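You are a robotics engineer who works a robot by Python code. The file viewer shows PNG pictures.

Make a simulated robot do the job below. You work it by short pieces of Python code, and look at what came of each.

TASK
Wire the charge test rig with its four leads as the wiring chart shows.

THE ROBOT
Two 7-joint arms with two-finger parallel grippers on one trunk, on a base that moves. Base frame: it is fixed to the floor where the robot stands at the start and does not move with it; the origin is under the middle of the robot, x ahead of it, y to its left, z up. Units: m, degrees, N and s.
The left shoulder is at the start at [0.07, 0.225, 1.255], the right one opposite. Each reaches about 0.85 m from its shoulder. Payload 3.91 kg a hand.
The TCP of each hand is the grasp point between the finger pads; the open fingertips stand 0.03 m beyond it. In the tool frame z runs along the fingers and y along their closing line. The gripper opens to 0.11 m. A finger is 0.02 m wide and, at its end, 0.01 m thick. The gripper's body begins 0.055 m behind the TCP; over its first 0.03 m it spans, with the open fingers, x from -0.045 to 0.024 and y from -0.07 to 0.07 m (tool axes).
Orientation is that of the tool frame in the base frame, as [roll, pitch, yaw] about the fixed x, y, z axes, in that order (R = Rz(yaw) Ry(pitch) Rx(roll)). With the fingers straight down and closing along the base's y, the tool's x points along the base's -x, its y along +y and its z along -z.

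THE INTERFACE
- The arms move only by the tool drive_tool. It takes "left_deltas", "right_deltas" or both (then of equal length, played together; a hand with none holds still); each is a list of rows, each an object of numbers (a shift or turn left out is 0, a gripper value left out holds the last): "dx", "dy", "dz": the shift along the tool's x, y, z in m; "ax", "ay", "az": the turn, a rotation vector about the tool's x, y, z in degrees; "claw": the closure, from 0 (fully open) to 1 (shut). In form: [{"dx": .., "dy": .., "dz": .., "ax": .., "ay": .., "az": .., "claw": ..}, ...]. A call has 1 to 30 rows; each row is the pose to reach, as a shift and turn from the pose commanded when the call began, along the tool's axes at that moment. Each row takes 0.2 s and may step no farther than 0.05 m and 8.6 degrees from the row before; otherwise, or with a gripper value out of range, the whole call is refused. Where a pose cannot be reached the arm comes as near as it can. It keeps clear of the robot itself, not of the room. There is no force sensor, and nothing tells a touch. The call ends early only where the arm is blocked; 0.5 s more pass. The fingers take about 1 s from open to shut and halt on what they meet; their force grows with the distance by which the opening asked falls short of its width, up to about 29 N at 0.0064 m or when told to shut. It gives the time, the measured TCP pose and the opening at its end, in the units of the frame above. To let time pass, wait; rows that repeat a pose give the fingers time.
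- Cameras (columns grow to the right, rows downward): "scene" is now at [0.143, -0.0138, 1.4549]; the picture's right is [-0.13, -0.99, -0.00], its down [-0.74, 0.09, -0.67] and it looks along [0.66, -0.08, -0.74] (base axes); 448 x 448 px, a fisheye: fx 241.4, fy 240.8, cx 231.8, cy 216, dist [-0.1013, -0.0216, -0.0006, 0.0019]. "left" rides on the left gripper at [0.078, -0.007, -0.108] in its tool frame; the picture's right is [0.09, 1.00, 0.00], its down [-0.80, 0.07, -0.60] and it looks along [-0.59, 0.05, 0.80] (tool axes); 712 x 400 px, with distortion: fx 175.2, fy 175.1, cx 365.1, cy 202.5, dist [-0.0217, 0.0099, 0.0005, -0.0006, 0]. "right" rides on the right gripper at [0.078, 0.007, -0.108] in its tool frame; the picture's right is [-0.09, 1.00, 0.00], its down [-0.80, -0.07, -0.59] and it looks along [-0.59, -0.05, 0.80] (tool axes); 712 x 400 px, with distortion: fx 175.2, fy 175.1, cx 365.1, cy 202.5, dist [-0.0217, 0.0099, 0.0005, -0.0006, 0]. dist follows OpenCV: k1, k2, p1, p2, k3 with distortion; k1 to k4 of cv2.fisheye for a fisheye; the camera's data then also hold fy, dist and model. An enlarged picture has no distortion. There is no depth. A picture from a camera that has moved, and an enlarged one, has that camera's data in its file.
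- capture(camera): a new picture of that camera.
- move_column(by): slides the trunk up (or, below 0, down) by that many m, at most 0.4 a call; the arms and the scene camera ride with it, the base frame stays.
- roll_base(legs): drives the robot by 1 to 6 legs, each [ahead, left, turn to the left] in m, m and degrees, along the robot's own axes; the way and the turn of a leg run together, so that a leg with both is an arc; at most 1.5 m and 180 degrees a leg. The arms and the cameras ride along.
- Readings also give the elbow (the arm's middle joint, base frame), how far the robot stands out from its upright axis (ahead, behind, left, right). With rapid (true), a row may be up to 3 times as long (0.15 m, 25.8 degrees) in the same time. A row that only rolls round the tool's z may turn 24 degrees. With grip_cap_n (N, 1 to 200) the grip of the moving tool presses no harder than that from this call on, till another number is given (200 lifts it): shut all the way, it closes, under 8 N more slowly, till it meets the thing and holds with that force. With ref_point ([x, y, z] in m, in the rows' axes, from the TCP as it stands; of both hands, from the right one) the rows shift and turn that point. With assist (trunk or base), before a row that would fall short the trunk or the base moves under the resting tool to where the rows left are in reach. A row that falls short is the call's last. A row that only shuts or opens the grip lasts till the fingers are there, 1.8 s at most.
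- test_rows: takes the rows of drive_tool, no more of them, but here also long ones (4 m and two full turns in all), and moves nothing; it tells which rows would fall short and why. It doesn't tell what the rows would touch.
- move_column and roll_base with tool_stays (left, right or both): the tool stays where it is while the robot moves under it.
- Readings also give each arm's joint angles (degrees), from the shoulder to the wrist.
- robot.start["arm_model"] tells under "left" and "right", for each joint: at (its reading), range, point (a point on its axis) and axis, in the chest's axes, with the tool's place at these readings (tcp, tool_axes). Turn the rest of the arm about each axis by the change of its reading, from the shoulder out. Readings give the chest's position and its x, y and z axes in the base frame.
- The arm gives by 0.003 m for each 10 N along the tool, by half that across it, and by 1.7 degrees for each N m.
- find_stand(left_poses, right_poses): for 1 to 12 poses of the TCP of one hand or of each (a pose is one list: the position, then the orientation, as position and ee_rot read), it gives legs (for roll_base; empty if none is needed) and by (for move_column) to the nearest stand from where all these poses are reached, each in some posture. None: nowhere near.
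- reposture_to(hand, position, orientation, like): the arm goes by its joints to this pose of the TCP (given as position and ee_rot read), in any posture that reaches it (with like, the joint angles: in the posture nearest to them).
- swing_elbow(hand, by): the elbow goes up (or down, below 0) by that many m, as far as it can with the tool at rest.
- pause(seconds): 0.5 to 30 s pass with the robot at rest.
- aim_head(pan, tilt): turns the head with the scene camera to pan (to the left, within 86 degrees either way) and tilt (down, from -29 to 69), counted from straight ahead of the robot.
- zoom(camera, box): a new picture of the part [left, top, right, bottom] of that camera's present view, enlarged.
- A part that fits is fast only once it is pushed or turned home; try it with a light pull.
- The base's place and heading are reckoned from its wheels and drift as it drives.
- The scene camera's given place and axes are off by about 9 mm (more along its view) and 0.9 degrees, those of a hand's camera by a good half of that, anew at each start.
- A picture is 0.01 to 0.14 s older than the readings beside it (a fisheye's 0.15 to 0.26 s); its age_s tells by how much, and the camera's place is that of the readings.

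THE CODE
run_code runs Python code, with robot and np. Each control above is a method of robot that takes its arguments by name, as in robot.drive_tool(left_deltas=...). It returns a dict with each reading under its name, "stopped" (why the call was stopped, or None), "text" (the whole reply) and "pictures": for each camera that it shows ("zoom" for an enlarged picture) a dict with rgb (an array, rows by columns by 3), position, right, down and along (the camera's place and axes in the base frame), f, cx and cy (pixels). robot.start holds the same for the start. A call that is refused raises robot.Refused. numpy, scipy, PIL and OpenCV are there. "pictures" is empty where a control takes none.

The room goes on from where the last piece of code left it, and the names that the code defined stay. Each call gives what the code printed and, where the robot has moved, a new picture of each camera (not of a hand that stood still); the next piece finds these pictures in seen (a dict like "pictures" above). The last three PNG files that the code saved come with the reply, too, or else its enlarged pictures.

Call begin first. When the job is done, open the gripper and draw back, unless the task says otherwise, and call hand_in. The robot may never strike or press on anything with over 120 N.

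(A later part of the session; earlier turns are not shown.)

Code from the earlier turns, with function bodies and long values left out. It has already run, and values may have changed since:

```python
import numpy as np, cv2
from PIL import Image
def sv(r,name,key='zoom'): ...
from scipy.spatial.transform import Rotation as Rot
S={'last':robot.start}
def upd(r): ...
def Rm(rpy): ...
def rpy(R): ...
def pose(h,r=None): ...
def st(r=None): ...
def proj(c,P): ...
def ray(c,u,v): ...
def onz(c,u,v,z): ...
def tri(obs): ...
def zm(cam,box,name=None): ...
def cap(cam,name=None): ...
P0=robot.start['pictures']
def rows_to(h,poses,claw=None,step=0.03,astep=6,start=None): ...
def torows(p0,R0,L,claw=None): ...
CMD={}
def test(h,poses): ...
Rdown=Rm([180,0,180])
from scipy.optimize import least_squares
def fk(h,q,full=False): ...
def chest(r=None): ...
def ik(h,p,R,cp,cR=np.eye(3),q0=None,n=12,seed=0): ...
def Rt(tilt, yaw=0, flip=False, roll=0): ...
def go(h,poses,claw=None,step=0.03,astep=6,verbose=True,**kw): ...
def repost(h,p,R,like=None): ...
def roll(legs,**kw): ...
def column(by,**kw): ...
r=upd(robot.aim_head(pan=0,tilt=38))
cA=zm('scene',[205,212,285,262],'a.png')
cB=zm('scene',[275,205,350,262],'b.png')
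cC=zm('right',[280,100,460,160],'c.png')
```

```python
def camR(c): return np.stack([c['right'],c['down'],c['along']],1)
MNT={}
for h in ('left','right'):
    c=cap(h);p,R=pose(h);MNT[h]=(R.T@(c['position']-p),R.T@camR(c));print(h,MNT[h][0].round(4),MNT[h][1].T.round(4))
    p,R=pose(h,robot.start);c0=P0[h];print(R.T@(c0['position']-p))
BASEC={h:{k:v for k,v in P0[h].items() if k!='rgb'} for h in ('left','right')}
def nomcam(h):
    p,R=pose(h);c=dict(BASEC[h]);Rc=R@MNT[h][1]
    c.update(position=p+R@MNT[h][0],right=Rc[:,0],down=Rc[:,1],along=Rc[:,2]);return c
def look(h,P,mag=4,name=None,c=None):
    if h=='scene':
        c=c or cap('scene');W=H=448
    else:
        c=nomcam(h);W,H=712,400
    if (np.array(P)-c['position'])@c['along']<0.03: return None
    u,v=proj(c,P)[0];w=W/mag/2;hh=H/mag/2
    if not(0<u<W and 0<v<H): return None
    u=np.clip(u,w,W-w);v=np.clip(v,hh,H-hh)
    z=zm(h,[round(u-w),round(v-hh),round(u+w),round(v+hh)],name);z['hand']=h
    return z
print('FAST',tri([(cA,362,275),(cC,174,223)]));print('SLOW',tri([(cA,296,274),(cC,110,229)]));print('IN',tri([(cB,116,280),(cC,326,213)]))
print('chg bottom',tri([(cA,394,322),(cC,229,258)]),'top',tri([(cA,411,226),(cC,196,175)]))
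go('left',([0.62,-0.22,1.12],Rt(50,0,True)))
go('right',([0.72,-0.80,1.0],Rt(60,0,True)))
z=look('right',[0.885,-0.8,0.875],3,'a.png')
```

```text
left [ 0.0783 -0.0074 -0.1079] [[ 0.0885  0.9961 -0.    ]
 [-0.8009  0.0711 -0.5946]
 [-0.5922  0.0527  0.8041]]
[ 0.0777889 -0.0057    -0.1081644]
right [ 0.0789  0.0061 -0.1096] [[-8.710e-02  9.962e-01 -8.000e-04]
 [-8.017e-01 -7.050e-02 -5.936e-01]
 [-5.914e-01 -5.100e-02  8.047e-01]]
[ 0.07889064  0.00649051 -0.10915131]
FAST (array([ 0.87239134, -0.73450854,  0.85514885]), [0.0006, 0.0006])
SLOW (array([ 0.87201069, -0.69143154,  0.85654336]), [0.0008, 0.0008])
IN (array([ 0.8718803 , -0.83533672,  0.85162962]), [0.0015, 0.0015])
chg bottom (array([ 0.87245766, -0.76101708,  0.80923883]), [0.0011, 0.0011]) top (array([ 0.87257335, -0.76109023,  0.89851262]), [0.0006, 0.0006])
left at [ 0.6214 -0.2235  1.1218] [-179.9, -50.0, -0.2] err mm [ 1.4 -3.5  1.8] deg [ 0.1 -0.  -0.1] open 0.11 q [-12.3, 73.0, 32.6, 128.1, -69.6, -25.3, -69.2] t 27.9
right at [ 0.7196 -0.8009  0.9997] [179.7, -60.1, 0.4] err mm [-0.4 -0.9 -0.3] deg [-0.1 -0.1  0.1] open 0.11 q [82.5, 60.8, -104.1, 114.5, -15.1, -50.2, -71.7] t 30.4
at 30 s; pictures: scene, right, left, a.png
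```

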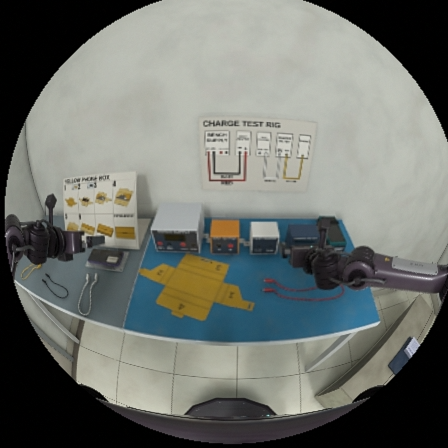

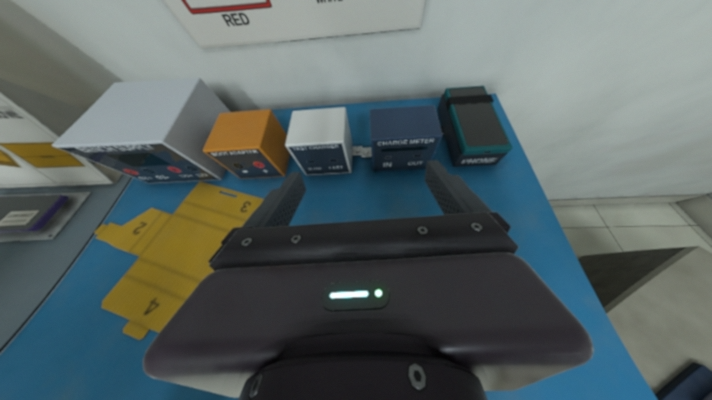

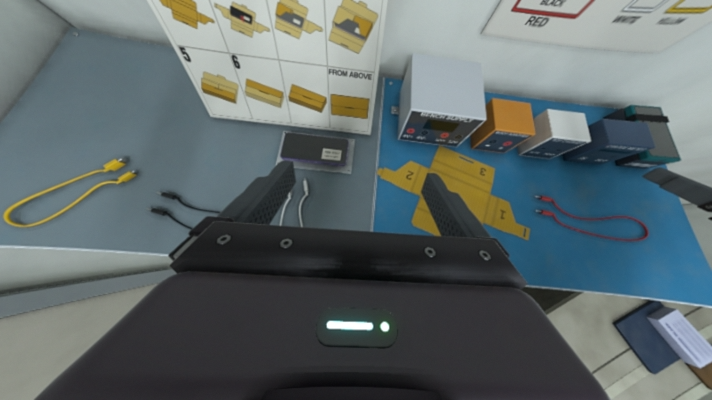

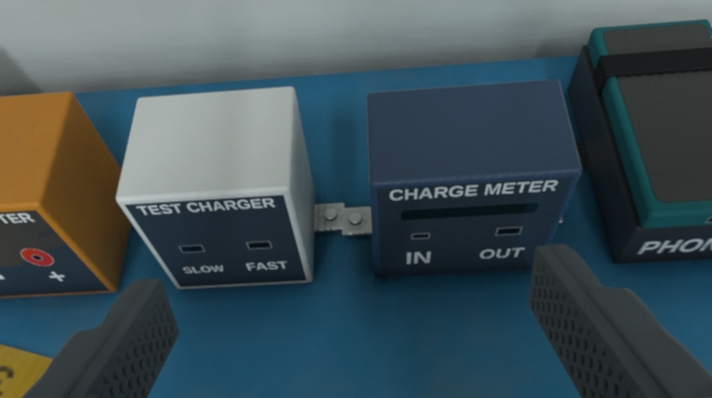

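```python
TG={'supply':[0.872,-0.385,0.86],'boot':[0.872,-0.575,0.855],'chg':[0.872,-0.713,0.855],'meter':[0.872,-0.855,0.855],'phone':[0.872,-0.985,0.845],'card':[0.76,-0.48,0.81]}
VIEWS=[]
def grab(h,tg=TG):
    p,R=pose(h);V=dict(h=h,p=p,R=R,cmd=CMD.get(h),z={},q=S['last'][h+'_joint angles'])
    c=nomcam(h)
    for k,P in tg.items():
        d=np.array(P)-c['position'];dist=np.linalg.norm(d)
        if d@c['along']<0.5*dist: continue
        u,v=proj(c,P)[0]
        if v>215 and 130<u<600: continue
        ext=0.2 if k in('supply','card') else 0.13
        mag=float(np.clip(400/(175*ext/dist/(d@c['along']/dist)**1.5),1.5,6))
        z=look(h,P,mag)
        if z is not None: V['z'][k]=z
    VIEWS.append(V);return V
poses=[([0.72,-0.80,1.0],Rt(60,0,True)),
([0.74,-0.80,0.92],Rt(70,0,True)),
([0.75,-0.90,0.92],Rt(70,0,True,roll=-25)),
([0.74,-0.92,0.92],Rt(65,30,True)),
([0.76,-0.80,0.90],Rt(45,30,True)),
([0.76,-0.68,0.90],Rt(45,0,True)),
([0.74,-0.66,0.93],Rt(85,0,True)),
([0.74,-0.68,0.93],Rt(70,-20,True)),
([0.72,-0.70,0.95],Rt(70,0,True,roll=30)),
([0.74,-0.62,0.93],Rt(60,40,True)),
([0.72,-0.72,0.94],Rt(60,20,True,roll=-30)),
([0.64,-0.72,0.95],Rt(60,10,True))]
for pz in poses:
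    try: go('right',pz)
    except RuntimeError as e: print('short')
    V=grab('right');print(list(V['z']))
def sheet(ims,name,cols=3,scale=0.6):
    ims=[cv2.resize(np.ascontiguousarray(i),None,fx=scale,fy=scale,interpolation=cv2.INTER_AREA) for i in ims]
    H=max(i.shape[0] for i in ims);W=max(i.shape[1] for i in ims);rows=(len(ims)+cols-1)//cols
    o=np.zeros((rows*H,cols*W,3),np.uint8)
    for k,i in enumerate(ims): o[k//cols*H:k//cols*H+i.shape[0],k%cols*W:k%cols*W+i.shape[1]]=i
    Image.fromarray(o).save(name)
sheet([V['z']['chg']['rgb'] for V in VIEWS if 'chg' in V['z']],'a.png')
```

```text
right at [ 0.7198 -0.8009  0.9997] [179.7, -60.1, 0.4] err mm [-0.2 -0.9 -0.3] deg [-0.1 -0.1  0.1] open 0.11 q [82.5, 60.8, -104.1, 114.5, -15.1, -50.2, -71.7] t 30.6
['supply', 'boot', 'chg', 'meter', 'phone']
right at [ 0.7374 -0.8015  0.9229] [-179.8, -70.3, -0.2] err mm [-2.6 -1.5  2.9] deg [ 0.1 -0.3 -0. ] open 0.11 q [74.7, 50.3, -120.8, 100.4, 29.8, -48.1, -93.1] t 31.8
['supply', 'boot', 'chg', 'meter', 'phone']
right at [ 0.7503 -0.9009  0.921 ] [126.0, -58.2, 49.8] err mm [ 0.3 -0.9  1. ] deg [-0.2  0.   0.3] open 0.11 q [75.0, 56.3, -122.9, 95.0, 31.3, -45.5, -115.4] t 33.3
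['chg', 'meter', 'phone']
right at [ 0.7395 -0.9204  0.9204] [179.9, -64.8, 29.9] err mm [-0.5 -0.4  0.4] deg [-0.1  0.2 -0.2] open 0.11 q [79.0, 67.6, -120.1, 86.5, 14.7, 9.2, -96.6] t 35.1
['supply', 'boot', 'chg', 'meter', 'phone', 'card']
right at [ 0.7596 -0.8008  0.9021] [179.4, -45.0, 30.5] err mm [-0.4 -0.8  2.1] deg [-0.4 -0.2  0.1] open 0.11 q [87.5, 50.1, -119.0, 88.1, -14.1, -6.2, -85.4] t 36.7
['boot', 'chg', 'meter', 'phone', 'card']
right at [ 0.7574 -0.6807  0.9027] [-179.9, -44.9, 0.3] err mm [-2.6 -0.7  2.7] deg [0.1 0.1 0.4] open 0.11 q [80.5, 28.4, -105.7, 86.9, -38.0, -43.0, -46.7] t 38.8
['supply', 'boot', 'chg', 'meter', 'phone']
right at [ 0.7396 -0.6606  0.9314] [-179.5, -85.0, -0.2] err mm [-0.4 -0.6  1.4] deg [ 0.  -0.   0.3] open 0.11 q [81.7, 12.9, -146.7, 84.6, 53.6, -73.3, -85.8] t 40.7
['supply', 'boot', 'chg', 'meter', 'phone']
right at [ 0.7385 -0.6806  0.9313] [179.4, -70.1, -19.3] err mm [-1.5 -0.6  1.3] deg [-0.2 -0.   0.1] open 0.11 q [67.2, 23.4, -110.9, 88.0, 30.3, -82.9, -92.0] t 42.8
['supply', 'boot', 'chg', 'meter', 'phone']
right at [ 0.7175 -0.7003  0.9514] [-121.1, -54.3, -53.2] err mm [-2.5 -0.3  1.4] deg [-0.   0.3  0.4] open 0.11 q [64.0, 45.4, -108.0, 104.0, 33.9, -45.5, -78.2] t 44.5
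['supply', 'boot', 'chg', 'meter']
right at [ 0.7378 -0.6216  0.9321] [179.6, -59.8, 40.7] err mm [-2.2 -1.6  2.1] deg [-0.3  0.   0.4] open 0.11 q [78.8, 38.1, -112.4, 92.9, 0.6, -16.6, -92.8] t 46.8
['supply', 'boot', 'chg', 'meter', 'card']
right at [ 0.718  -0.7202  0.9432] [130.9, -48.4, 61.1] err mm [-2.  -0.2  3.2] deg [-0.2  0.1  0.2] open 0.11 q [82.9, 42.6, -122.9, 105.7, 11.2, -55.8, -111.9] t 48.9
['boot', 'chg', 'meter', 'card']
right at [ 0.6393 -0.7223  0.9526] [179.8, -60.2, 10.4] err mm [-0.7 -2.3  2.6] deg [-0.1 -0.2  0.2] open 0.11 q [78.5, 55.3, -119.6, 122.0, 15.4, -55.0, -92.8] t 50.6
['supply', 'boot', 'chg', 'meter', 'phone', 'card']
at 51 s; pictures: scene, right, a.png
```

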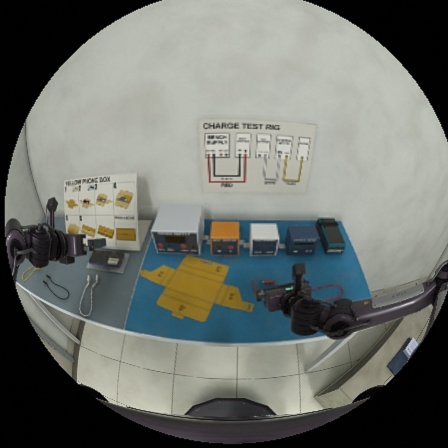

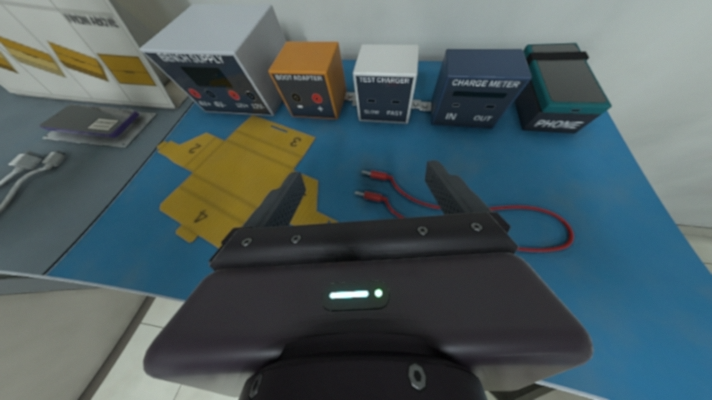

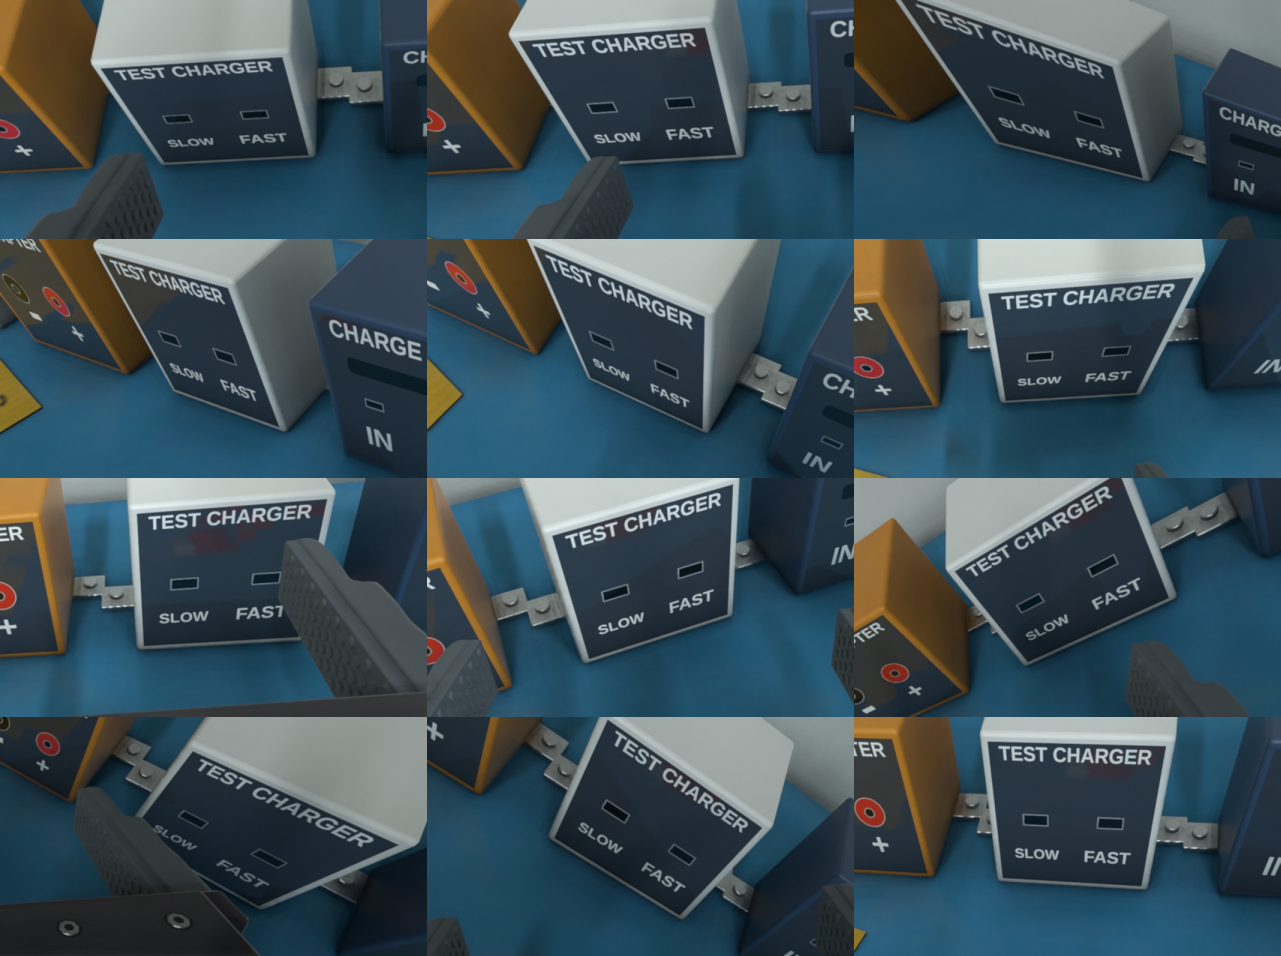

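```python
go('right',([0.60,-0.90,1.02],Rt(60,0,True)))
poses=[([0.70,-0.38,1.02],Rt(60,0,True)),
([0.74,-0.38,0.92],Rt(70,0,True)),
([0.74,-0.30,0.93],Rt(70,0,True,roll=25)),
([0.73,-0.30,0.92],Rt(65,-30,True)),
([0.75,-0.42,0.90],Rt(45,-30,True)),
([0.76,-0.50,0.90],Rt(45,0,True)),
([0.74,-0.52,0.93],Rt(85,0,True)),
([0.74,-0.50,0.93],Rt(70,20,True)),
([0.72,-0.48,0.95],Rt(70,0,True,roll=-30)),
([0.74,-0.60,0.93],Rt(60,-40,True)),
([0.72,-0.48,0.94],Rt(60,-20,True,roll=30)),
([0.64,-0.46,0.95],Rt(60,-10,True))]
for pz in poses:
    try: go('left',pz)
    except RuntimeError as e: print('short')
    V=grab('left');print(list(V['z']))
sheet([V['z']['supply']['rgb'] for V in VIEWS if 'supply' in V['z'] and V['h']=='left'],'a.png')
```

```text
right at [ 0.5999 -0.9021  1.0214] [-179.9, -59.9, 0.2] err mm [-0.1 -2.1  1.4] deg [0.  0.1 0.3] open 0.11 q [84.4, 96.4, -113.1, 135.2, -1.9, -38.6, -91.6] t 52.6
left at [ 0.7016 -0.3789  1.0222] [-179.9, -59.9, 0.0] err mm [1.6 1.1 2.2] deg [0.1 0.1 0.1] open 0.11 q [-57.0, 134.7, 31.0, 120.0, -16.4, -48.3, -39.6] t 54.6
['supply', 'boot', 'chg', 'meter', 'phone']
STOPPED None ['left hand out of reach, approached as far as the arm can: row 3 (row 3: joint 1, 2 at its end (1 is at the shoulder); short by 0.023 m and 2.0 degrees)'] at [ 0.7213 -0.3809  0.968 ] [180.0, -65.2, -0.2] [-66.2, 146.3, 21.6, 111.0, 6.2, -54.6, -44.1]
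short
['supply', 'boot', 'chg', 'meter', 'phone']
STOPPED None ['left hand out of reach, approached as far as the arm can: row 1 (row 1: joint 1, 2 at its end (1 is at the shoulder); short by 0.01 m and 3.0 degrees)'] at [ 0.7235 -0.3733  0.9663] [-173.7, -65.5, -6.0] [-66.1, 147.1, 20.1, 110.4, 6.8, -55.4, -45.4]
short
['supply', 'boot', 'chg', 'meter']
STOPPED None ['left hand out of reach, approached as far as the arm can: row 3 (row 3: joint 1, 2 at its end (1 is at the shoulder); short by 0.015 m and 5.0 degrees)'] at [ 0.7273 -0.3398  0.9477] [-176.9, -64.9, -15.8] [-66.4, 146.5, 5.3, 104.2, 34.2, -37.9, -61.0]
short
['supply', 'boot', 'chg', 'meter', 'phone', 'card']
STOPPED None ['left hand out of reach, approached as far as the arm can: row 2 (row 2: joint 1, 2 at its end (1 is at the shoulder); short by 0.02 m and 5.0 degrees)'] at [ 0.7331 -0.3547  0.9385] [-176.6, -60.8, -19.4] [-66.0, 146.9, 8.3, 103.0, 27.5, -32.8, -59.4]
short
['supply', 'boot', 'chg', 'meter', 'phone', 'card']
STOPPED None ['left hand out of reach, approached as far as the arm can: row 1 (row 1: joint 1, 2 at its end (1 is at the shoulder); short by 0.017 m and 2.0 degrees)'] at [ 0.7314 -0.3633  0.9385] [-177.3, -59.8, -17.8] [-65.8, 146.7, 10.7, 103.9, 23.3, -33.5, -57.6]
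short
['supply', 'boot', 'chg', 'meter', 'phone', 'card']
STOPPED None ['left hand out of reach, approached as far as the arm can: row 1 (row 1: joint 1, 2 at its end (1 is at the shoulder); short by 0.024 m and 5.0 degrees)'] at [ 0.7301 -0.3647  0.9399] [-177.3, -59.8, -17.9] [-65.6, 146.8, 10.8, 104.1, 23.0, -33.7, -57.5]
short
['supply', 'boot', 'chg', 'meter', 'phone', 'card']
STOPPED None ['left hand out of reach, approached as far as the arm can: row 1 (row 1: joint 1, 2 at its end (1 is at the shoulder); short by 0.018 m and 5.0 degrees)'] at [ 0.7312 -0.3682  0.9395] [-177.0, -60.3, -17.8] [-65.9, 146.9, 11.2, 104.3, 22.9, -34.8, -57.4]
short
['supply', 'boot', 'chg', 'meter', 'phone', 'card']
STOPPED None ['left hand out of reach, approached as far as the arm can: row 1 (row 1: joint 1, 2 at its end (1 is at the shoulder); short by 0.014 m and 4.0 degrees)'] at [ 0.7301 -0.369   0.9407] [-178.9, -60.5, -15.4] [-65.8, 146.6, 11.7, 104.7, 22.7, -35.1, -56.8]
short
['supply', 'boot', 'chg', 'meter', 'phone', 'card']
STOPPED None ['left hand out of reach, approached as far as the arm can: row 1 (row 1: joint 1, 2 at its end (1 is at the shoulder); short by 0.02 m and 2.0 degrees)'] at [ 0.7301 -0.3784  0.9442] [-178.9, -60.4, -16.5] [-65.7, 147.3, 12.4, 105.0, 22.2, -34.9, -56.8]
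short
['supply', 'boot', 'chg', 'meter', 'phone', 'card']
STOPPED None ['left hand out of reach, approached as far as the arm can: row 1 (row 1: joint 1, 2 at its end (1 is at the shoulder); short by 0.017 m and 5.0 degrees)'] at [ 0.7297 -0.3817  0.9441] [-176.7, -60.1, -18.4] [-66.1, 146.5, 14.1, 105.3, 20.3, -35.6, -58.1]
short
['supply', 'boot', 'chg', 'meter', 'phone', 'card']
STOPPED None ['left hand out of reach, approached as far as the arm can: row 3 (row 3: joint 1, 2 at its end (1 is at the shoulder); short by 0.031 m and 1.0 degrees)'] at [ 0.684  -0.4208  0.9486] [-178.4, -60.1, -14.6] [-66.6, 146.4, 18.2, 114.7, 17.2, -46.5, -58.1]
short
['supply', 'boot', 'chg', 'meter', 'phone', 'card']
at 63 s; pictures: scene, right, left, a.png
```

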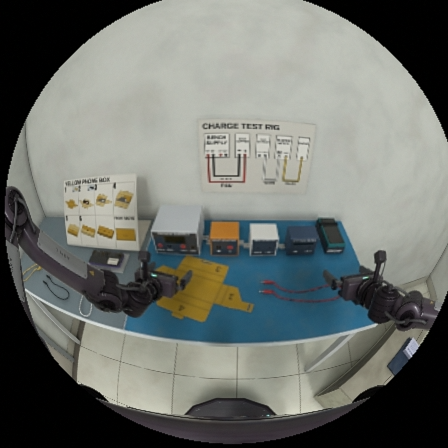

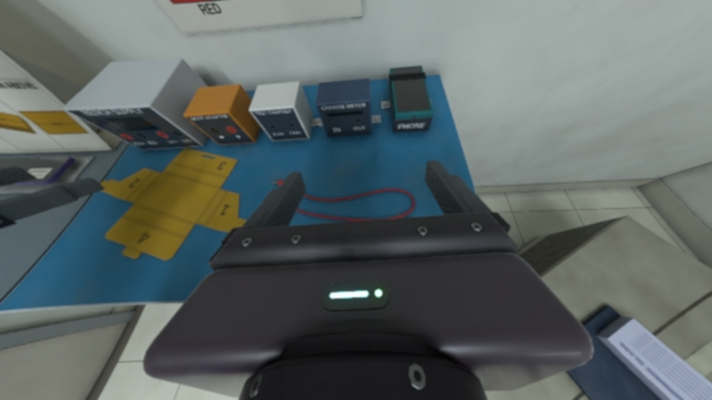

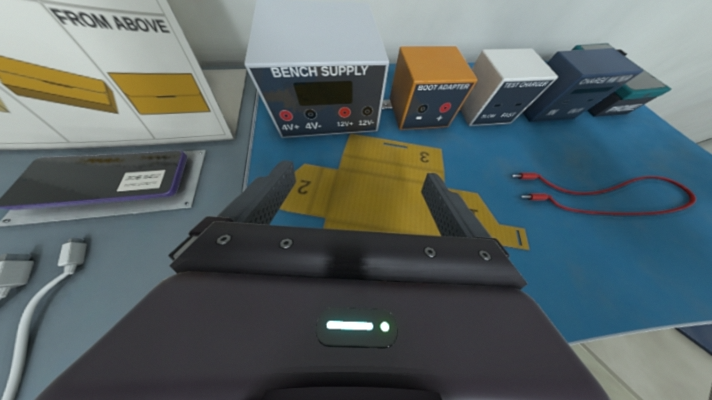

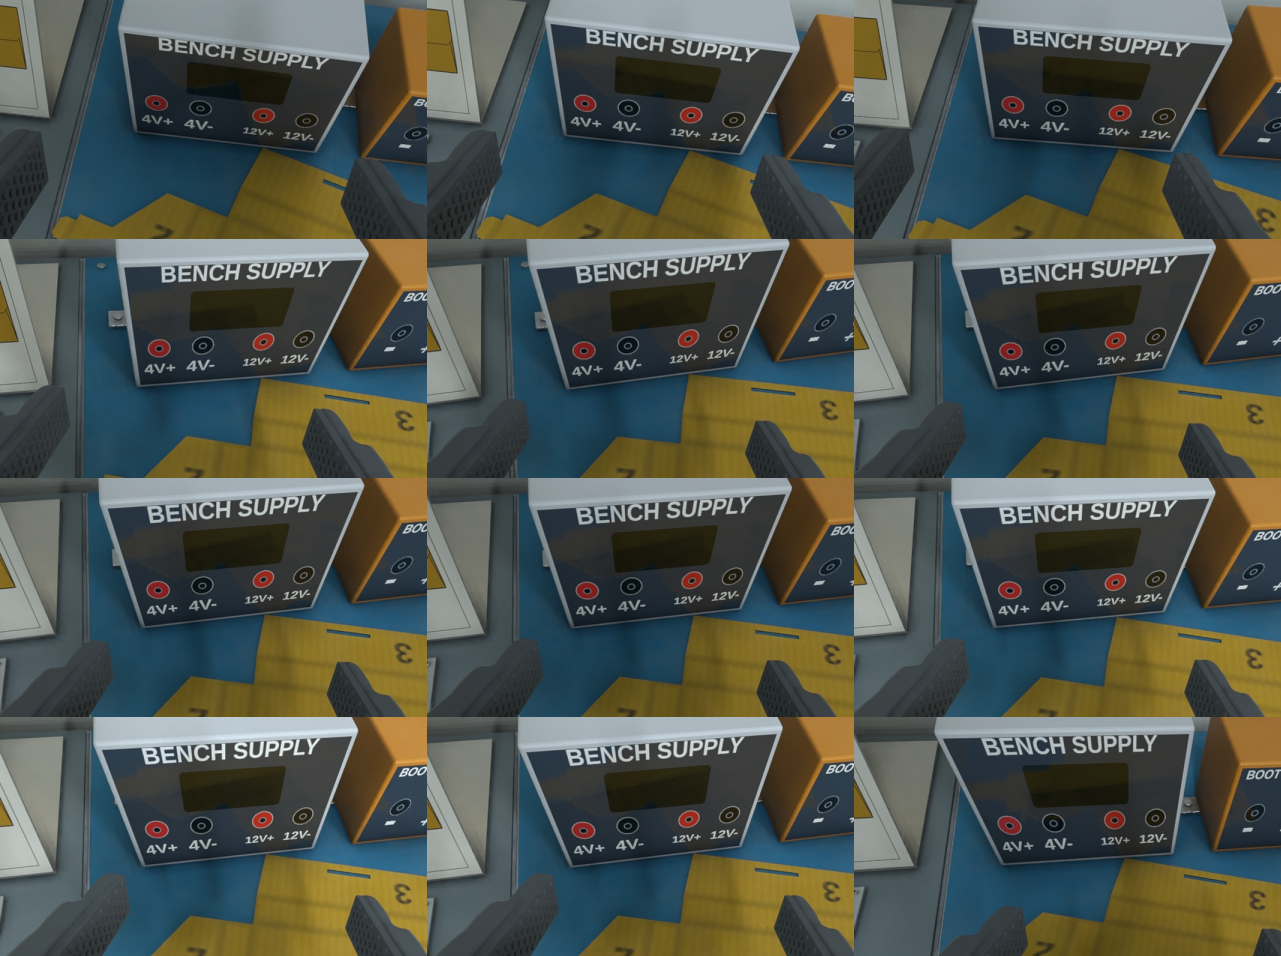

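```python
go('left',([0.62,-0.36,1.08],Rt(60,0,True)))
repost('left',[0.62,-0.36,1.08],Rt(60,0,True),like=[85,75,-105,130,-10,-45,-80])
```

```text
left at [ 0.6205 -0.3598  1.0806] [179.7, -60.0, 0.4] err mm [0.5 0.2 0.6] deg [-0.1 -0.   0.1] open 0.11 q [-35.7, 119.5, 22.2, 139.1, -27.2, -49.4, -39.8] t 64.3
left [0.62, -0.3589, 1.0792] [-179.9, -59.7, 0.1] [85.5, 79.5, -93.0, 138.8, -39.7, -52.7, -55.9] None elbow [0.2698, -0.0738, 1.2544]
at 69 s; pictures: scene, left
```

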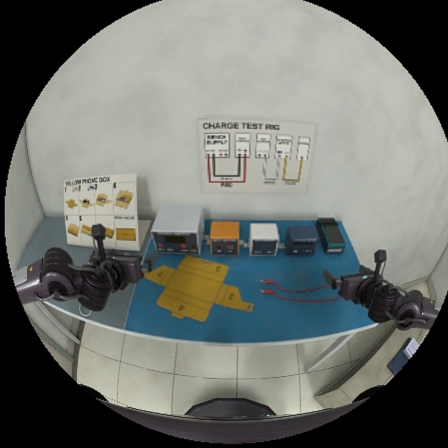

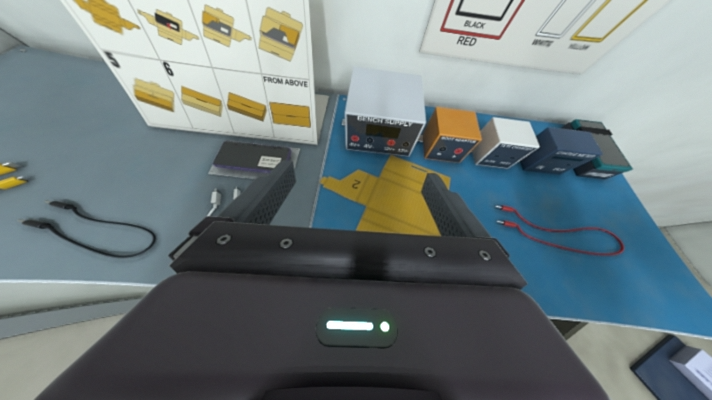

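```python
VIEWS[:]=VIEWS[:12]+[VIEWS[13],VIEWS[16],VIEWS[23]]
for pz in poses:
    try: go('left',pz)
    except RuntimeError as e: print('short');break
    upd(robot.pause(seconds=0.7));print('  settled',np.round((pose('left')[0]-pz[0])*1000,1))
    V=grab('left');print(list(V['z']))
sheet([V['z']['supply']['rgb'] for V in VIEWS[15:] if 'supply' in V['z'] and V['h']=='left'],'a.png')
```

```text
left at [ 0.6998 -0.3811  1.0185] [-179.8, -59.9, 0.0] err mm [-0.2 -1.1 -1.5] deg [0.1 0.1 0.2] open 0.11 q [79.8, 65.1, -99.9, 119.9, -18.0, -53.0, -71.0] t 70.7
  settled [-0.5 -1.1 -1.3]
['supply', 'boot', 'chg', 'meter', 'phone']
left at [ 0.738  -0.3803  0.9181] [-179.7, -69.9, -0.3] err mm [-2.  -0.3 -1.9] deg [ 0.1  0.1 -0. ] open 0.11 q [72.4, 50.3, -120.1, 99.3, 31.4, -48.3, -94.2] t 72.7
  settled [-1.7 -0.3 -2. ]
['supply', 'boot', 'chg', 'meter']
left at [ 0.7399 -0.3008  0.9297] [-126.7, -58.4, -49.1] err mm [-0.1 -0.8 -0.3] deg [-0.2  0.2 -0.2] open 0.11 q [77.1, 56.2, -125.8, 99.3, 33.7, -50.2, -116.3] t 75.4
  settled [-0.1 -1.  -0.3]
['supply', 'boot']
left at [ 0.7292 -0.3008  0.9201] [-179.9, -65.0, -30.1] err mm [-0.8 -0.8  0.1] deg [ 0. -0. -0.] open 0.11 q [80.3, 67.5, -123.1, 92.8, 16.7, 2.3, -97.4] t 78.1
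  settled [-0.7 -0.9  0. ]
['supply', 'boot', 'chg', 'meter', 'phone', 'card']
left at [ 0.7492 -0.4196  0.898 ] [179.9, -44.8, -30.0] err mm [-0.8  0.4 -2. ] deg [ 0.   0.2 -0.1] open 0.11 q [86.9, 48.1, -119.1, 91.4, -14.1, -11.5, -82.4] t 80.9
  settled [-0.9  0.7 -2.1]
['supply', 'boot', 'chg', 'card']
left at [ 0.7593 -0.4986  0.9001] [179.8, -45.1, 0.2] err mm [-0.7  1.4  0.1] deg [-0.1 -0.1  0.1] open 0.11 q [80.7, 28.5, -107.1, 86.6, -37.4, -43.2, -45.2] t 83.2
  settled [-0.2  0.8  0.1]
['supply', 'boot', 'chg', 'meter', 'card']
left at [ 0.7411 -0.519   0.929 ] [-177.3, -84.9, -2.7] err mm [ 1.1  1.  -1. ] deg [ 0.2  0.1 -0. ] open 0.11 q [81.9, 13.9, -146.7, 85.3, 54.1, -74.1, -86.6] t 85.9
  settled [ 1.2  0.5 -1.3]
['supply', 'boot', 'chg', 'meter', 'phone']
left at [ 0.7405 -0.4989  0.9304] [-180.0, -70.1, 19.9] err mm [0.5 1.1 0.4] deg [ 0.  -0.1 -0.1] open 0.11 q [67.1, 24.4, -110.6, 88.4, 31.2, -83.4, -92.5] t 88.6
  settled [0.4 1.1 0.3]
['supply', 'boot', 'chg']
left at [ 0.7205 -0.4794  0.951 ] [121.0, -54.1, 53.6] err mm [0.5 0.6 1. ] deg [-0.2  0.4 -0.1] open 0.11 q [63.5, 46.3, -107.6, 104.4, 34.4, -46.0, -78.4] t 91.0
  settled [0.7 0.6 1. ]
['supply', 'boot', 'chg']
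left at [ 0.7412 -0.6002  0.9299] [-179.7, -59.9, -40.1] err mm [ 1.2 -0.2 -0.1] deg [ 0.2 -0.   0.2] open 0.11 q [77.5, 33.0, -111.1, 90.6, -0.2, -20.7, -91.0] t 94.6
  settled [ 1.  -0.3 -0.1]
['supply', 'boot', 'chg', 'meter', 'phone']
left at [ 0.7212 -0.4794  0.9408] [-131.3, -48.7, -60.6] err mm [1.2 0.6 0.8] deg [-0.2  0.2 -0. ] open 0.11 q [83.0, 40.2, -122.5, 105.0, 8.6, -58.3, -108.3] t 97.2
  settled [1.1 0.4 0.7]
['supply', 'boot', 'chg', 'card']
left at [ 0.6403 -0.4596  0.9492] [-179.6, -59.9, -10.2] err mm [ 0.3  0.4 -0.8] deg [0.2 0.1 0.1] open 0.11 q [77.0, 55.4, -119.9, 121.6, 17.9, -55.6, -94.3] t 99.9
  settled [ 0.4  0.4 -0.8]
['supply', 'boot', 'chg', 'meter', 'phone', 'card']
at 101 s; pictures: scene, left, a.png
```

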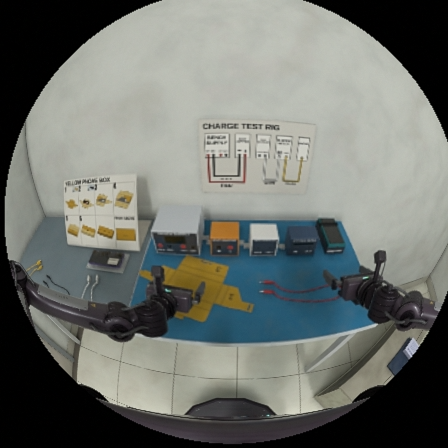

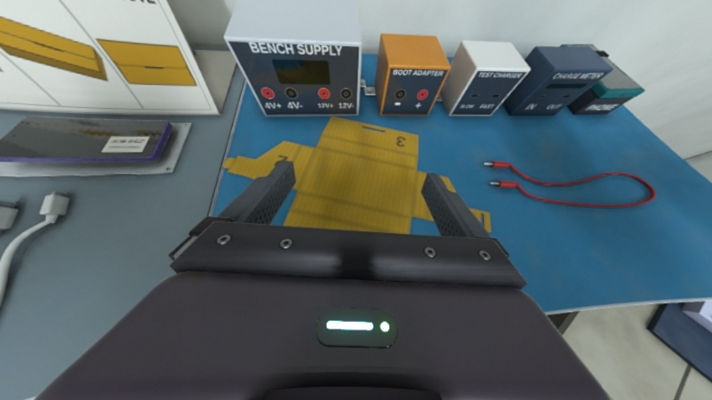

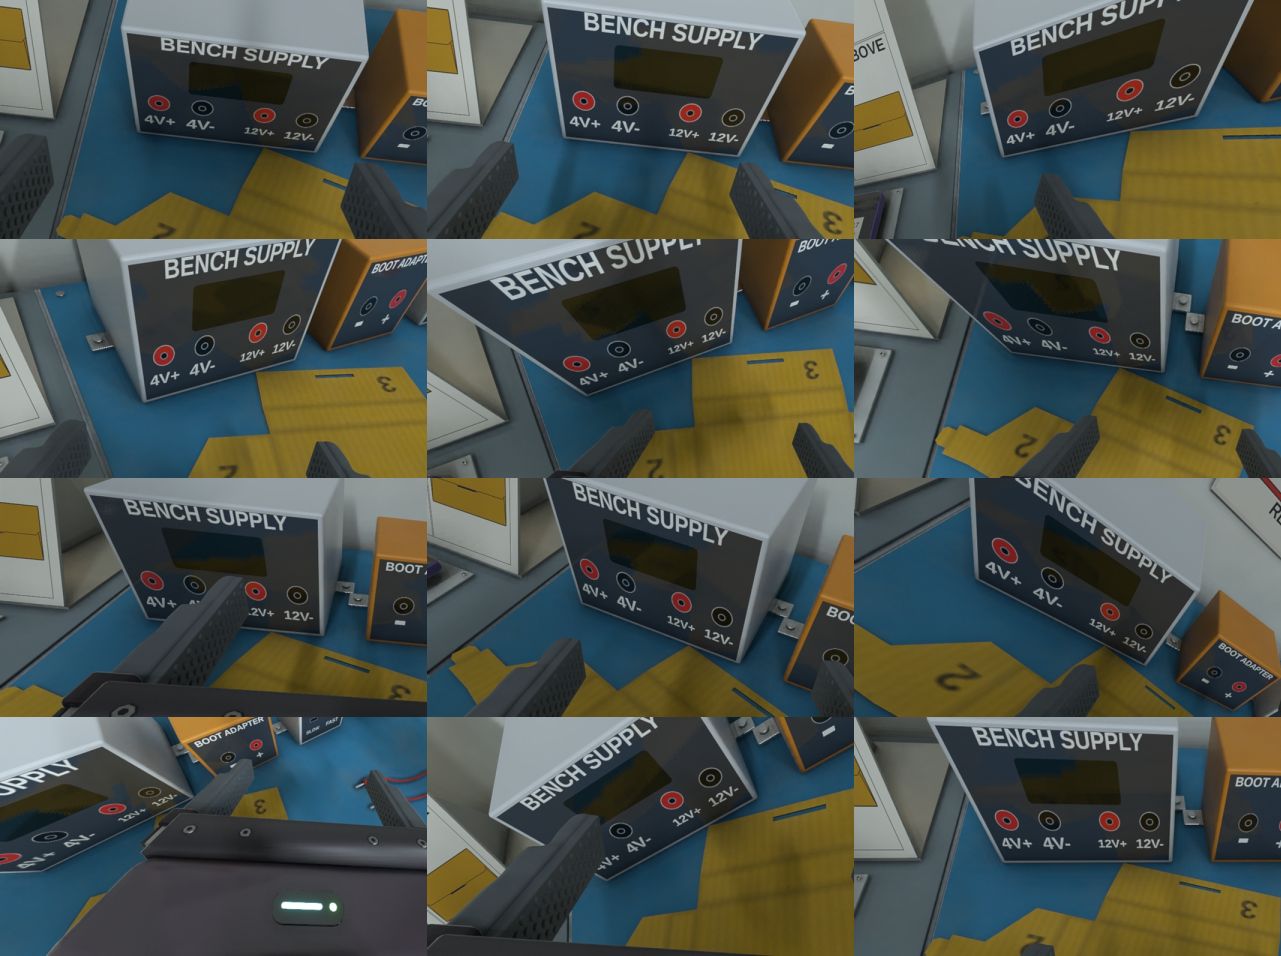

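```python
import pickle
def warp(c,O,U,Vv,w,h,res):
    # plane image: pixel (i,j) -> O+U*(i-(w-1)/2)*res+Vv*(j-(h-1)/2)*res
    ii,jj=np.meshgrid((np.arange(w)-(w-1)/2)*res,(np.arange(h)-(h-1)/2)*res)
    P=np.array(O)+ii[...,None]*np.array(U)+jj[...,None]*np.array(Vv)
    uv=proj(c,P.reshape(-1,3)).reshape(h,w,2).astype(np.float32)
    return cv2.remap(np.ascontiguousarray(c['rgb']),uv[...,0]-OFF,uv[...,1]-OFF,cv2.INTER_CUBIC)
OFF=0.0
UY=np.array([0,-1.,0]);VZ=np.array([0,0,-1.]);VX=np.array([-1.,0,0])
REF={'supply':VIEWS[-1],'boot':VIEWS[6],'chg':VIEWS[7],'meter':VIEWS[1],'phone':VIEWS[2]}
ims=[]
for k,V in REF.items():
    im=warp(V['z'][k],TG[k],UY,VZ,720,480,0.00025);ims.append(im)
ims.append(warp(VIEWS[-1]['z']['card'],TG['card'],UY,VX,720,480,0.0005))
sheet(ims,'a.png',cols=2,scale=1)
```

```text
at 101 s; pictures: a.png
```

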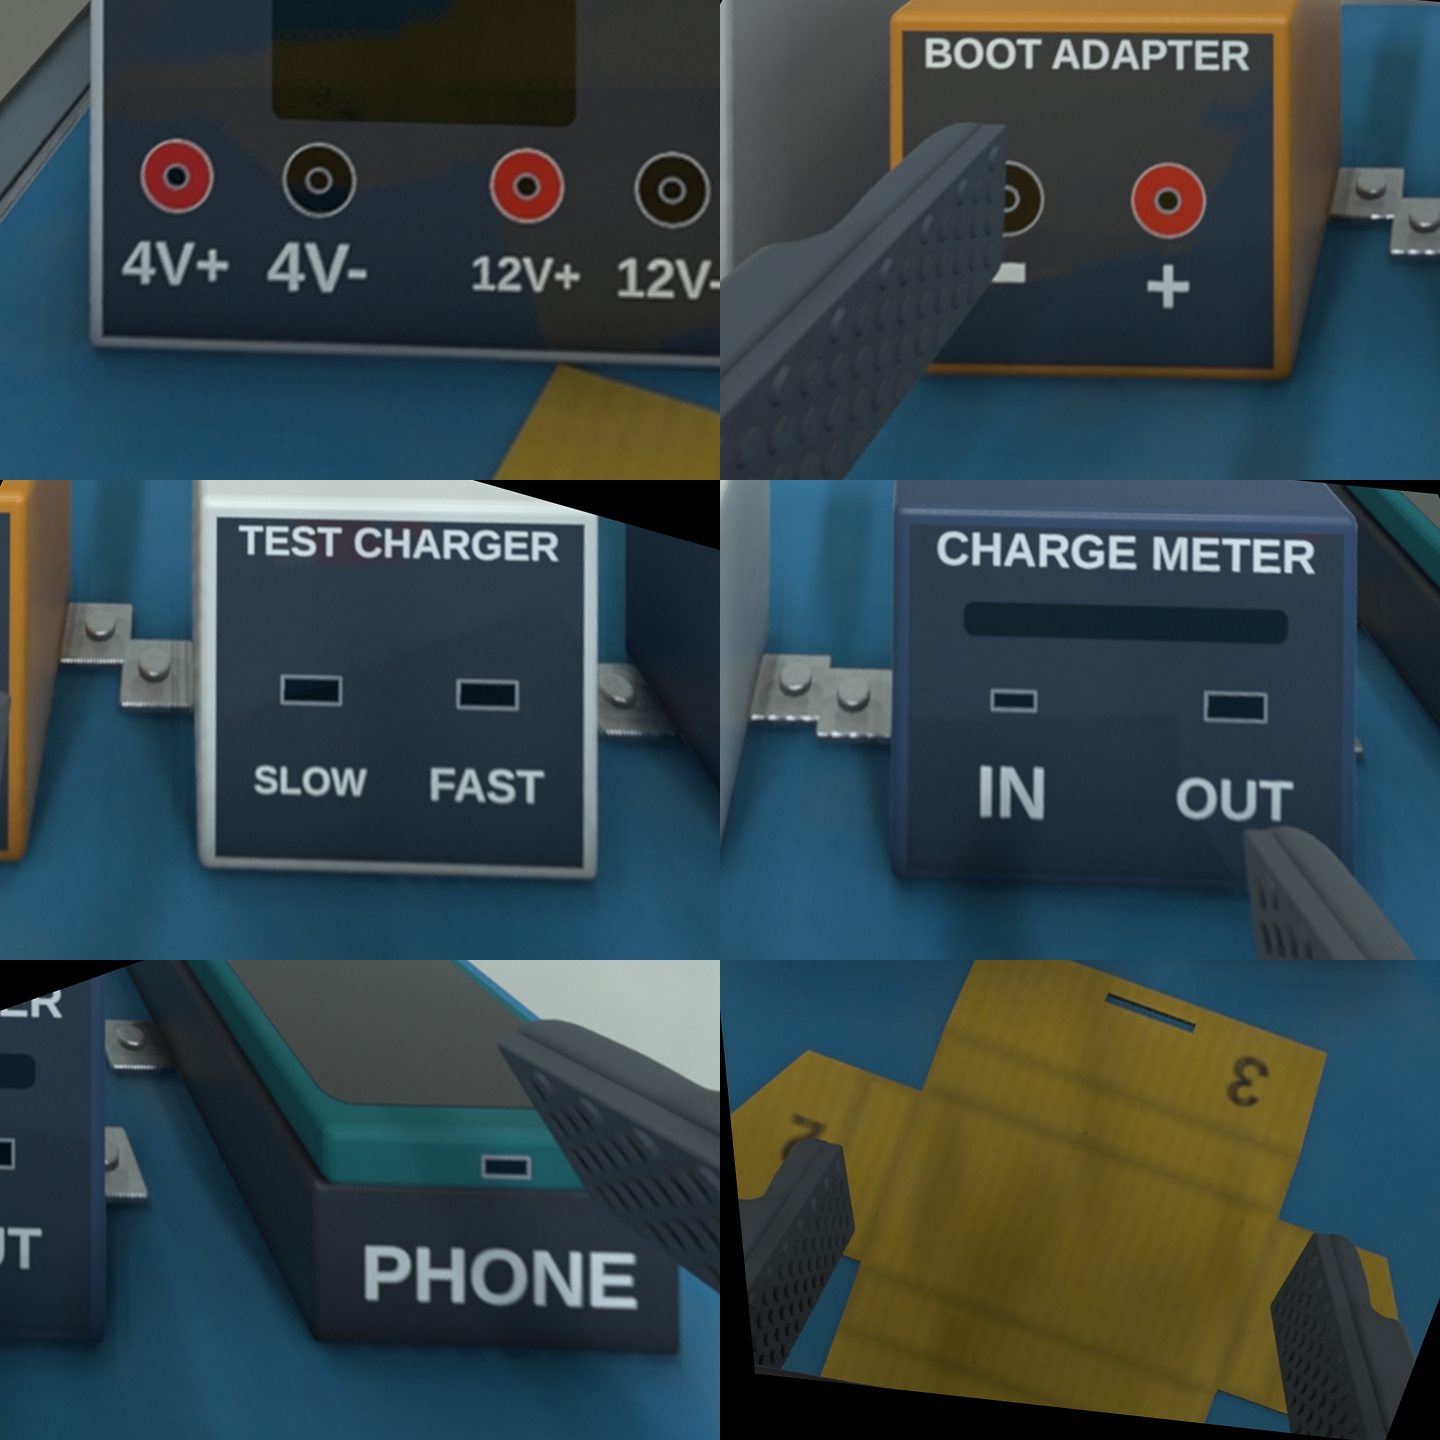

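```python
RES=0.00025
def pl(k,u,v,res=RES,V2=VZ): return np.array(TG[k])+UY*(u-359.5)*res+V2*(v-239.5)*res
LM={}
def addlm(n,k,u,v,w,h,V=None,res=RES,V2=VZ):
    V=V or REF[k];P=pl(k,u,v,res,V2)
    LM[n]=dict(k=k,P=P,V2=V2,res=res,T=warp(V['z'][k],P,UY,V2,w,h,res))
addlm('4V+','supply',177,176,91,91);addlm('4V-','supply',319,180,91,91);addlm('12V+','supply',526.5,186,91,91);addlm('12V-','supply',672,189.5,91,91)
addlm('t4V+','supply',175,264,121,61);addlm('t4V-','supply',317,267,121,61);addlm('t12V+','supply',525,275,121,55)
addlm('B+','boot',448,200.5,91,91);addlm('tplus','boot',448,286,71,71);addlm('tBOOT','boot',260,55,121,41);addlm('tPTER','boot',475,55,121,41)
addlm('SLOW','chg',311,210.5,91,61);addlm('FAST','chg',487.5,214.5,91,61);addlm('tSLOW','chg',310,301,131,51);addlm('tFAST','chg',486,306,131,51);addlm('tTEST','chg',290,62,111,39);addlm('tRGER','chg',505,66,111,39)
addlm('IN','meter',293.5,220.5,75,51);addlm('OUT','meter',515.5,227,91,61);addlm('tIN','meter',292,313,91,75);addlm('tOUT','meter',505,318,101,51);addlm('tCHAR','meter',275,70,121,47);addlm('tETER','meter',535,76,121,47)
addlm('PH','phone',506,207,71,37);addlm('tPHO','phone',430,315,151,81);addlm('tNE','phone',585,320,121,81)
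addlm('c3','card',527,121,61,71,V=VIEWS[-1],res=0.0005,V2=VX);addlm('cslot','card',430,53,111,55,V=VIEWS[-1],res=0.0005,V2=VX)
LM['B-']=dict(LM['4V-']);LM['B-'].update(k='boot',P=pl('boot',287,199))
def gray(a): return cv2.GaussianBlur(a.astype(np.float32).min(2)*0.5+a.astype(np.float32).mean(2)*0.5,(0,0),1.2)
def match(c,L,P=None,srch=0.012):
    T=L['T'];res=L['res'];m=int(srch/res);P=L['P'] if P is None else P
    im=warp(c,P,UY,L['V2'],T.shape[1]+2*m,T.shape[0]+2*m,res)
    s=cv2.matchTemplate(gray(im),gray(T),cv2.TM_CCOEFF_NORMED);_,mx,_,(i,j)=cv2.minMaxLoc(s)
    if not(0<i<2*m and 0<j<2*m): return None,0
    di=0.5*(s[j,i-1]-s[j,i+1])/(s[j,i-1]-2*s[j,i]+s[j,i+1]);dj=0.5*(s[j-1,i]-s[j+1,i])/(s[j-1,i]-2*s[j,i]+s[j+1,i])
    Q=P+UY*(i+di-m)*res+L['V2']*(j+dj-m)*res
    return proj(c,Q)[0],mx
OBS=[]
for vi,V in enumerate(VIEWS):
    for n,L in LM.items():
        for k,c in V['z'].items():
            if k!=L['k'] and L['k']!='card': continue
            uv,s=match(c,L)
            if s>0.8 and 15<uv[0]<697 and 15<uv[1]<383: OBS.append((vi,k,n,uv,s))
print(len(OBS))
from collections import Counter
print(Counter(o[2] for o in OBS));print(Counter(o[0] for o in OBS))
for V in VIEWS[:27:2]:
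    c=list(V['z'].values())[0];print(V['h'],(V['R'].T@(c['position']-V['p'])*1000).round(1),np.degrees(Rot.from_matrix(MNT[V['h']][1].T@V['R'].T@camR(c)).as_rotvec()).round(2))
```

```text
419
Counter({'tplus': 23, '12V-': 22, 't12V+': 22, '4V-': 21, 't4V+': 21, 't4V-': 21, 'tBOOT': 20, '12V+': 19, 'tPTER': 18, 'SLOW': 18, 'tSLOW': 18, 'B+': 17, '4V+': 17, 'cslot': 17, 'tTEST': 16, 'FAST': 15, 'tFAST': 15, 'tRGER': 15, 'c3': 13, 'tIN': 9, 'B-': 9, 'IN': 8, 'tCHAR': 8, 'tOUT': 7, 'tETER': 7, 'OUT': 6, 'PH': 6, 'tNE': 6, 'tPHO': 5})
Counter({11: 27, 6: 26, 0: 25, 1: 25, 14: 22, 26: 22, 7: 21, 9: 21, 24: 17, 8: 16, 21: 16, 22: 16, 25: 16, 5: 14, 15: 14, 2: 13, 13: 13, 20: 13, 23: 13, 19: 12, 10: 11, 12: 10, 16: 10, 18: 10, 17: 8, 4: 6, 3: 2})
right [  78.9    7.2 -108.1] [-0.15 -0.1  -0.08]
right [  77.4    7.  -109.5] [ 0.05 -0.06  0.05]
right [  76.4    7.  -107.4] [-0.04 -0.01  0.02]
right [  76.9    7.1 -108.6] [-0.11 -0.01  0.03]
right [  78.4    8.1 -107.7] [-0.01  0.02 -0.02]
right [  76.5    7.3 -108.9] [-0.14  0.01 -0.16]
left [  79.1   -6.9 -108.7] [0.14 0.06 0.05]
left [  77.2   -9.  -108.2] [ 0.01  0.02 -0.06]
left [  79.4   -5.8 -109.5] [-0.13 -0.12 -0.11]
left [  77.7   -8.2 -108.3] [-0.13 -0.06 -0.07]
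left [  77.6   -6.6 -107.9] [-0.18  0.07  0.03]
left [  78.    -6.7 -107.7] [-0.04 -0.06 -0.08]
left [  77.2   -6.2 -109.9] [ 0.05 -0.01  0.06]
left [  77.3   -7.1 -108.3] [0.03 0.07 0.18]
at 101 s; pictures: none, as the robot has not moved
```

```python
names=list(LM);NV=len(VIEWS)
def mkcam(c,pos,Rc):
    d={k:v for k,v in c.items()};d.update(position=pos,right=Rc[:,0],down=Rc[:,1],along=Rc[:,2]);return d
def orth(M):
    u,s,vt=np.linalg.svd(M);return u@vt
NOM={'left':(np.array([0.078,-0.007,-0.108]),orth(MNT['left'][1])),'right':(np.array([0.078,0.007,-0.108]),orth(MNT['right'][1]))}
def rv(x): return Rot.from_rotvec(x).as_matrix()
def srcpose(V,src):
    h=V['h']
    if src=='pic':
        c=list(V['z'].values())[0];R=orth(camR(c))@NOM[h][1].T;return c['position']-R@NOM[h][0],R
    if src=='read': return V['p'],V['R']
    if src=='cmd': return V['cmd'] or (V['p'],V['R'])
def BA(src,obs,sp=0.0007,sr=np.radians(0.15)):
    SP=[srcpose(V,src) for V in VIEWS]
    def unpack(x):
        m={'left':x[0:6],'right':x[6:12]};P=x[12:12+3*len(names)].reshape(-1,3);D=x[12+3*len(names):].reshape(-1,6);return m,P,D
    idx=np.array([names.index(o[2]) for o in obs]);vi=np.array([o[0] for o in obs]);uv=np.array([o[3] for o in obs])
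    f=np.array([VIEWS[o[0]]['z'][o[1]]['f'] for o in obs]);cc=np.array([[VIEWS[o[0]]['z'][o[1]]['cx'],VIEWS[o[0]]['z'][o[1]]['cy']] for o in obs])
    def res(x):
        m,P,D=unpack(x);pos=[];Rs=[]
        for V,(p,R),d in zip(VIEWS,SP,D):
            h=V['h'];R=R@rv(d[3:]);p=p+d[:3]
            pos.append(p+R@(NOM[h][0]+m[h][:3]));Rs.append(R@NOM[h][1]@rv(m[h][3:]))
        pos=np.array(pos)[vi];Rs=np.array(Rs)[vi]
        X=np.einsum('ni,nij->nj',P[idx]-pos,Rs);e=(X[:,:2]/X[:,2:]*f[:,None]+cc-uv)
        return np.r_[e.ravel()/0.5,(D[:,:3]/sp).ravel(),(D[:,3:]/sr).ravel()]
    x0=np.r_[np.zeros(12),np.array([LM[n]['P'] for n in names]).ravel(),np.zeros(6*NV)]
    s=least_squares(res,x0,loss='soft_l1',x_scale=0.001,max_nfev=40)
    m,P,D=unpack(s.x);e=s.fun[:2*len(obs)].reshape(-1,2)*0.5
    return m,P,D,e
for src in ('pic','read','cmd'):
    m,P,D,e=BA(src,OBS);en=np.linalg.norm(e,axis=1)
    good=[o for o,x in zip(OBS,en) if x<2.5]
    m,P,D,e=BA(src,good)
    print(src,len(good),'px',np.sqrt((e**2).mean()).round(2),'pose dev mm',(D[:,:3].std(0)*1000).round(2),np.degrees(D[:,3:].std(0)).round(3))
    for h in m: print('  ',h,(m[h][:3]*1000).round(1),np.degrees(m[h][3:]).round(2))
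    if src=='pic': BAres=(m,P,D,e,good)
for n,p in zip(names,BAres[1]): print(n,p.round(4))
```

```text
pic 416 px 0.11 pose dev mm [0.63 0.43 0.54] [0.049 0.072 0.1  ]
   left [-5.6  4.1  4.7] [-0.07  0.15 -0.16]
   right [-3.6 -0.9 -4.1] [0.44 0.37 0.24]
read 416 px 0.12 pose dev mm [0.63 0.77 0.53] [0.064 0.102 0.108]
   left [-6.   4.8  5.3] [-0.04 -0.16 -0.26]
   right [-4.9  0.9 -2.5] [0.42 0.1  0.13]
cmd 416 px 0.11 pose dev mm [0.71 0.63 0.64] [0.106 0.099 0.101]
   left [-6.1  3.9  5.4] [-0.08  0.09  0.02]
   right [-4.   0.1 -6.3] [0.43 0.36 0.18]
4V+ [ 0.8725 -0.343   0.8676]
4V- [ 0.8714 -0.3789  0.8676]
12V+ [ 0.8697 -0.4308  0.8675]
12V- [ 0.8686 -0.4668  0.8677]
t4V+ [ 0.8726 -0.3425  0.8454]
t4V- [ 0.8715 -0.3784  0.8457]
t12V+ [ 0.8698 -0.4305  0.8454]
B+ [ 0.8642 -0.5999  0.8676]
tplus [ 0.8643 -0.5998  0.8466]
tBOOT [ 0.8658 -0.5534  0.9027]
tPTER [ 0.8641 -0.6066  0.9031]
SLOW [ 0.8609 -0.6989  0.8676]
FAST [ 0.8595 -0.7409  0.8678]
tSLOW [ 0.861  -0.6988  0.8458]
tFAST [ 0.8597 -0.7407  0.8458]
tTEST [ 0.8612 -0.6937  0.903 ]
tRGER [ 0.8595 -0.7451  0.9032]
IN [ 0.8562 -0.8388  0.8679]
OUT [ 0.8545 -0.8908  0.868 ]
tIN [ 0.8564 -0.8387  0.8458]
tOUT [ 0.8548 -0.8886  0.8464]
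tCHAR [ 0.8565 -0.8341  0.9032]
tETER [ 0.8545 -0.8951  0.9034]
PH [ 0.8506 -1.0096  0.8681]
tPHO [ 0.8533 -0.9941  0.841 ]
tNE [ 0.8521 -1.0289  0.841 ]
c3 [ 0.801  -0.5584  0.8241]
cslot [ 0.8317 -0.5138  0.8241]
B- [ 0.8655 -0.5599  0.8676]
at 101 s; pictures: none, as the robot has not moved
```

```python
m=BAres[0]
CAL={h:(NOM[h][0]+m[h][:3],NOM[h][1]@rv(m[h][3:])) for h in m}
W0={n:p.copy() for n,p in zip(names,BAres[1])}
def toolcam(c,h=None):
    h=h or c['hand'];return mkcam(c,CAL[h][0],CAL[h][1])
def picpose(c,h=None):
    h=h or c['hand'];R=orth(camR(c))@NOM[h][1].T;return c['position']-R@NOM[h][0],R
def fix(c,h=None):
    h=h or c['hand'];p,R=picpose(c,h);return mkcam(c,p+R@CAL[h][0],R@CAL[h][1])
def draw(im,c,pts,col=(255,0,0),closed=True,sc=1):
    uv=(proj(c,np.array(pts))+0.5)*sc-0.5
    if len(uv)==1: cv2.circle(im,tuple(int(round(x*16)) for x in uv[0]),40,col,1,cv2.LINE_AA,4)
    else: cv2.polylines(im,[np.round(uv*16).astype(np.int32)],closed,col,1,cv2.LINE_AA,4)
ims=[];FZ={}
for h in ('left','right'):
    for s,box in ((-1,[230,150,349,217]),(1,[390,150,509,217])):
        c=zm(h,box);c['hand']=h;FZ[h,s]=c;t=toolcam(c);im=cv2.convertScaleAbs(c['rgb'],alpha=1.8)
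        draw(im,t,[[0.01,s*0.055,-0.02],[0.01,s*0.055,0.03],[-0.01,s*0.055,0.03],[-0.01,s*0.055,-0.02]],closed=False)
        draw(im,t,[[0.01,s*0.055,0.03],[0.01,s*0.065,0.03]],(0,255,0))
        ims.append(im)
sheet(ims,'a.png',2,1)
```

```text
at 101 s; pictures: a.png
```

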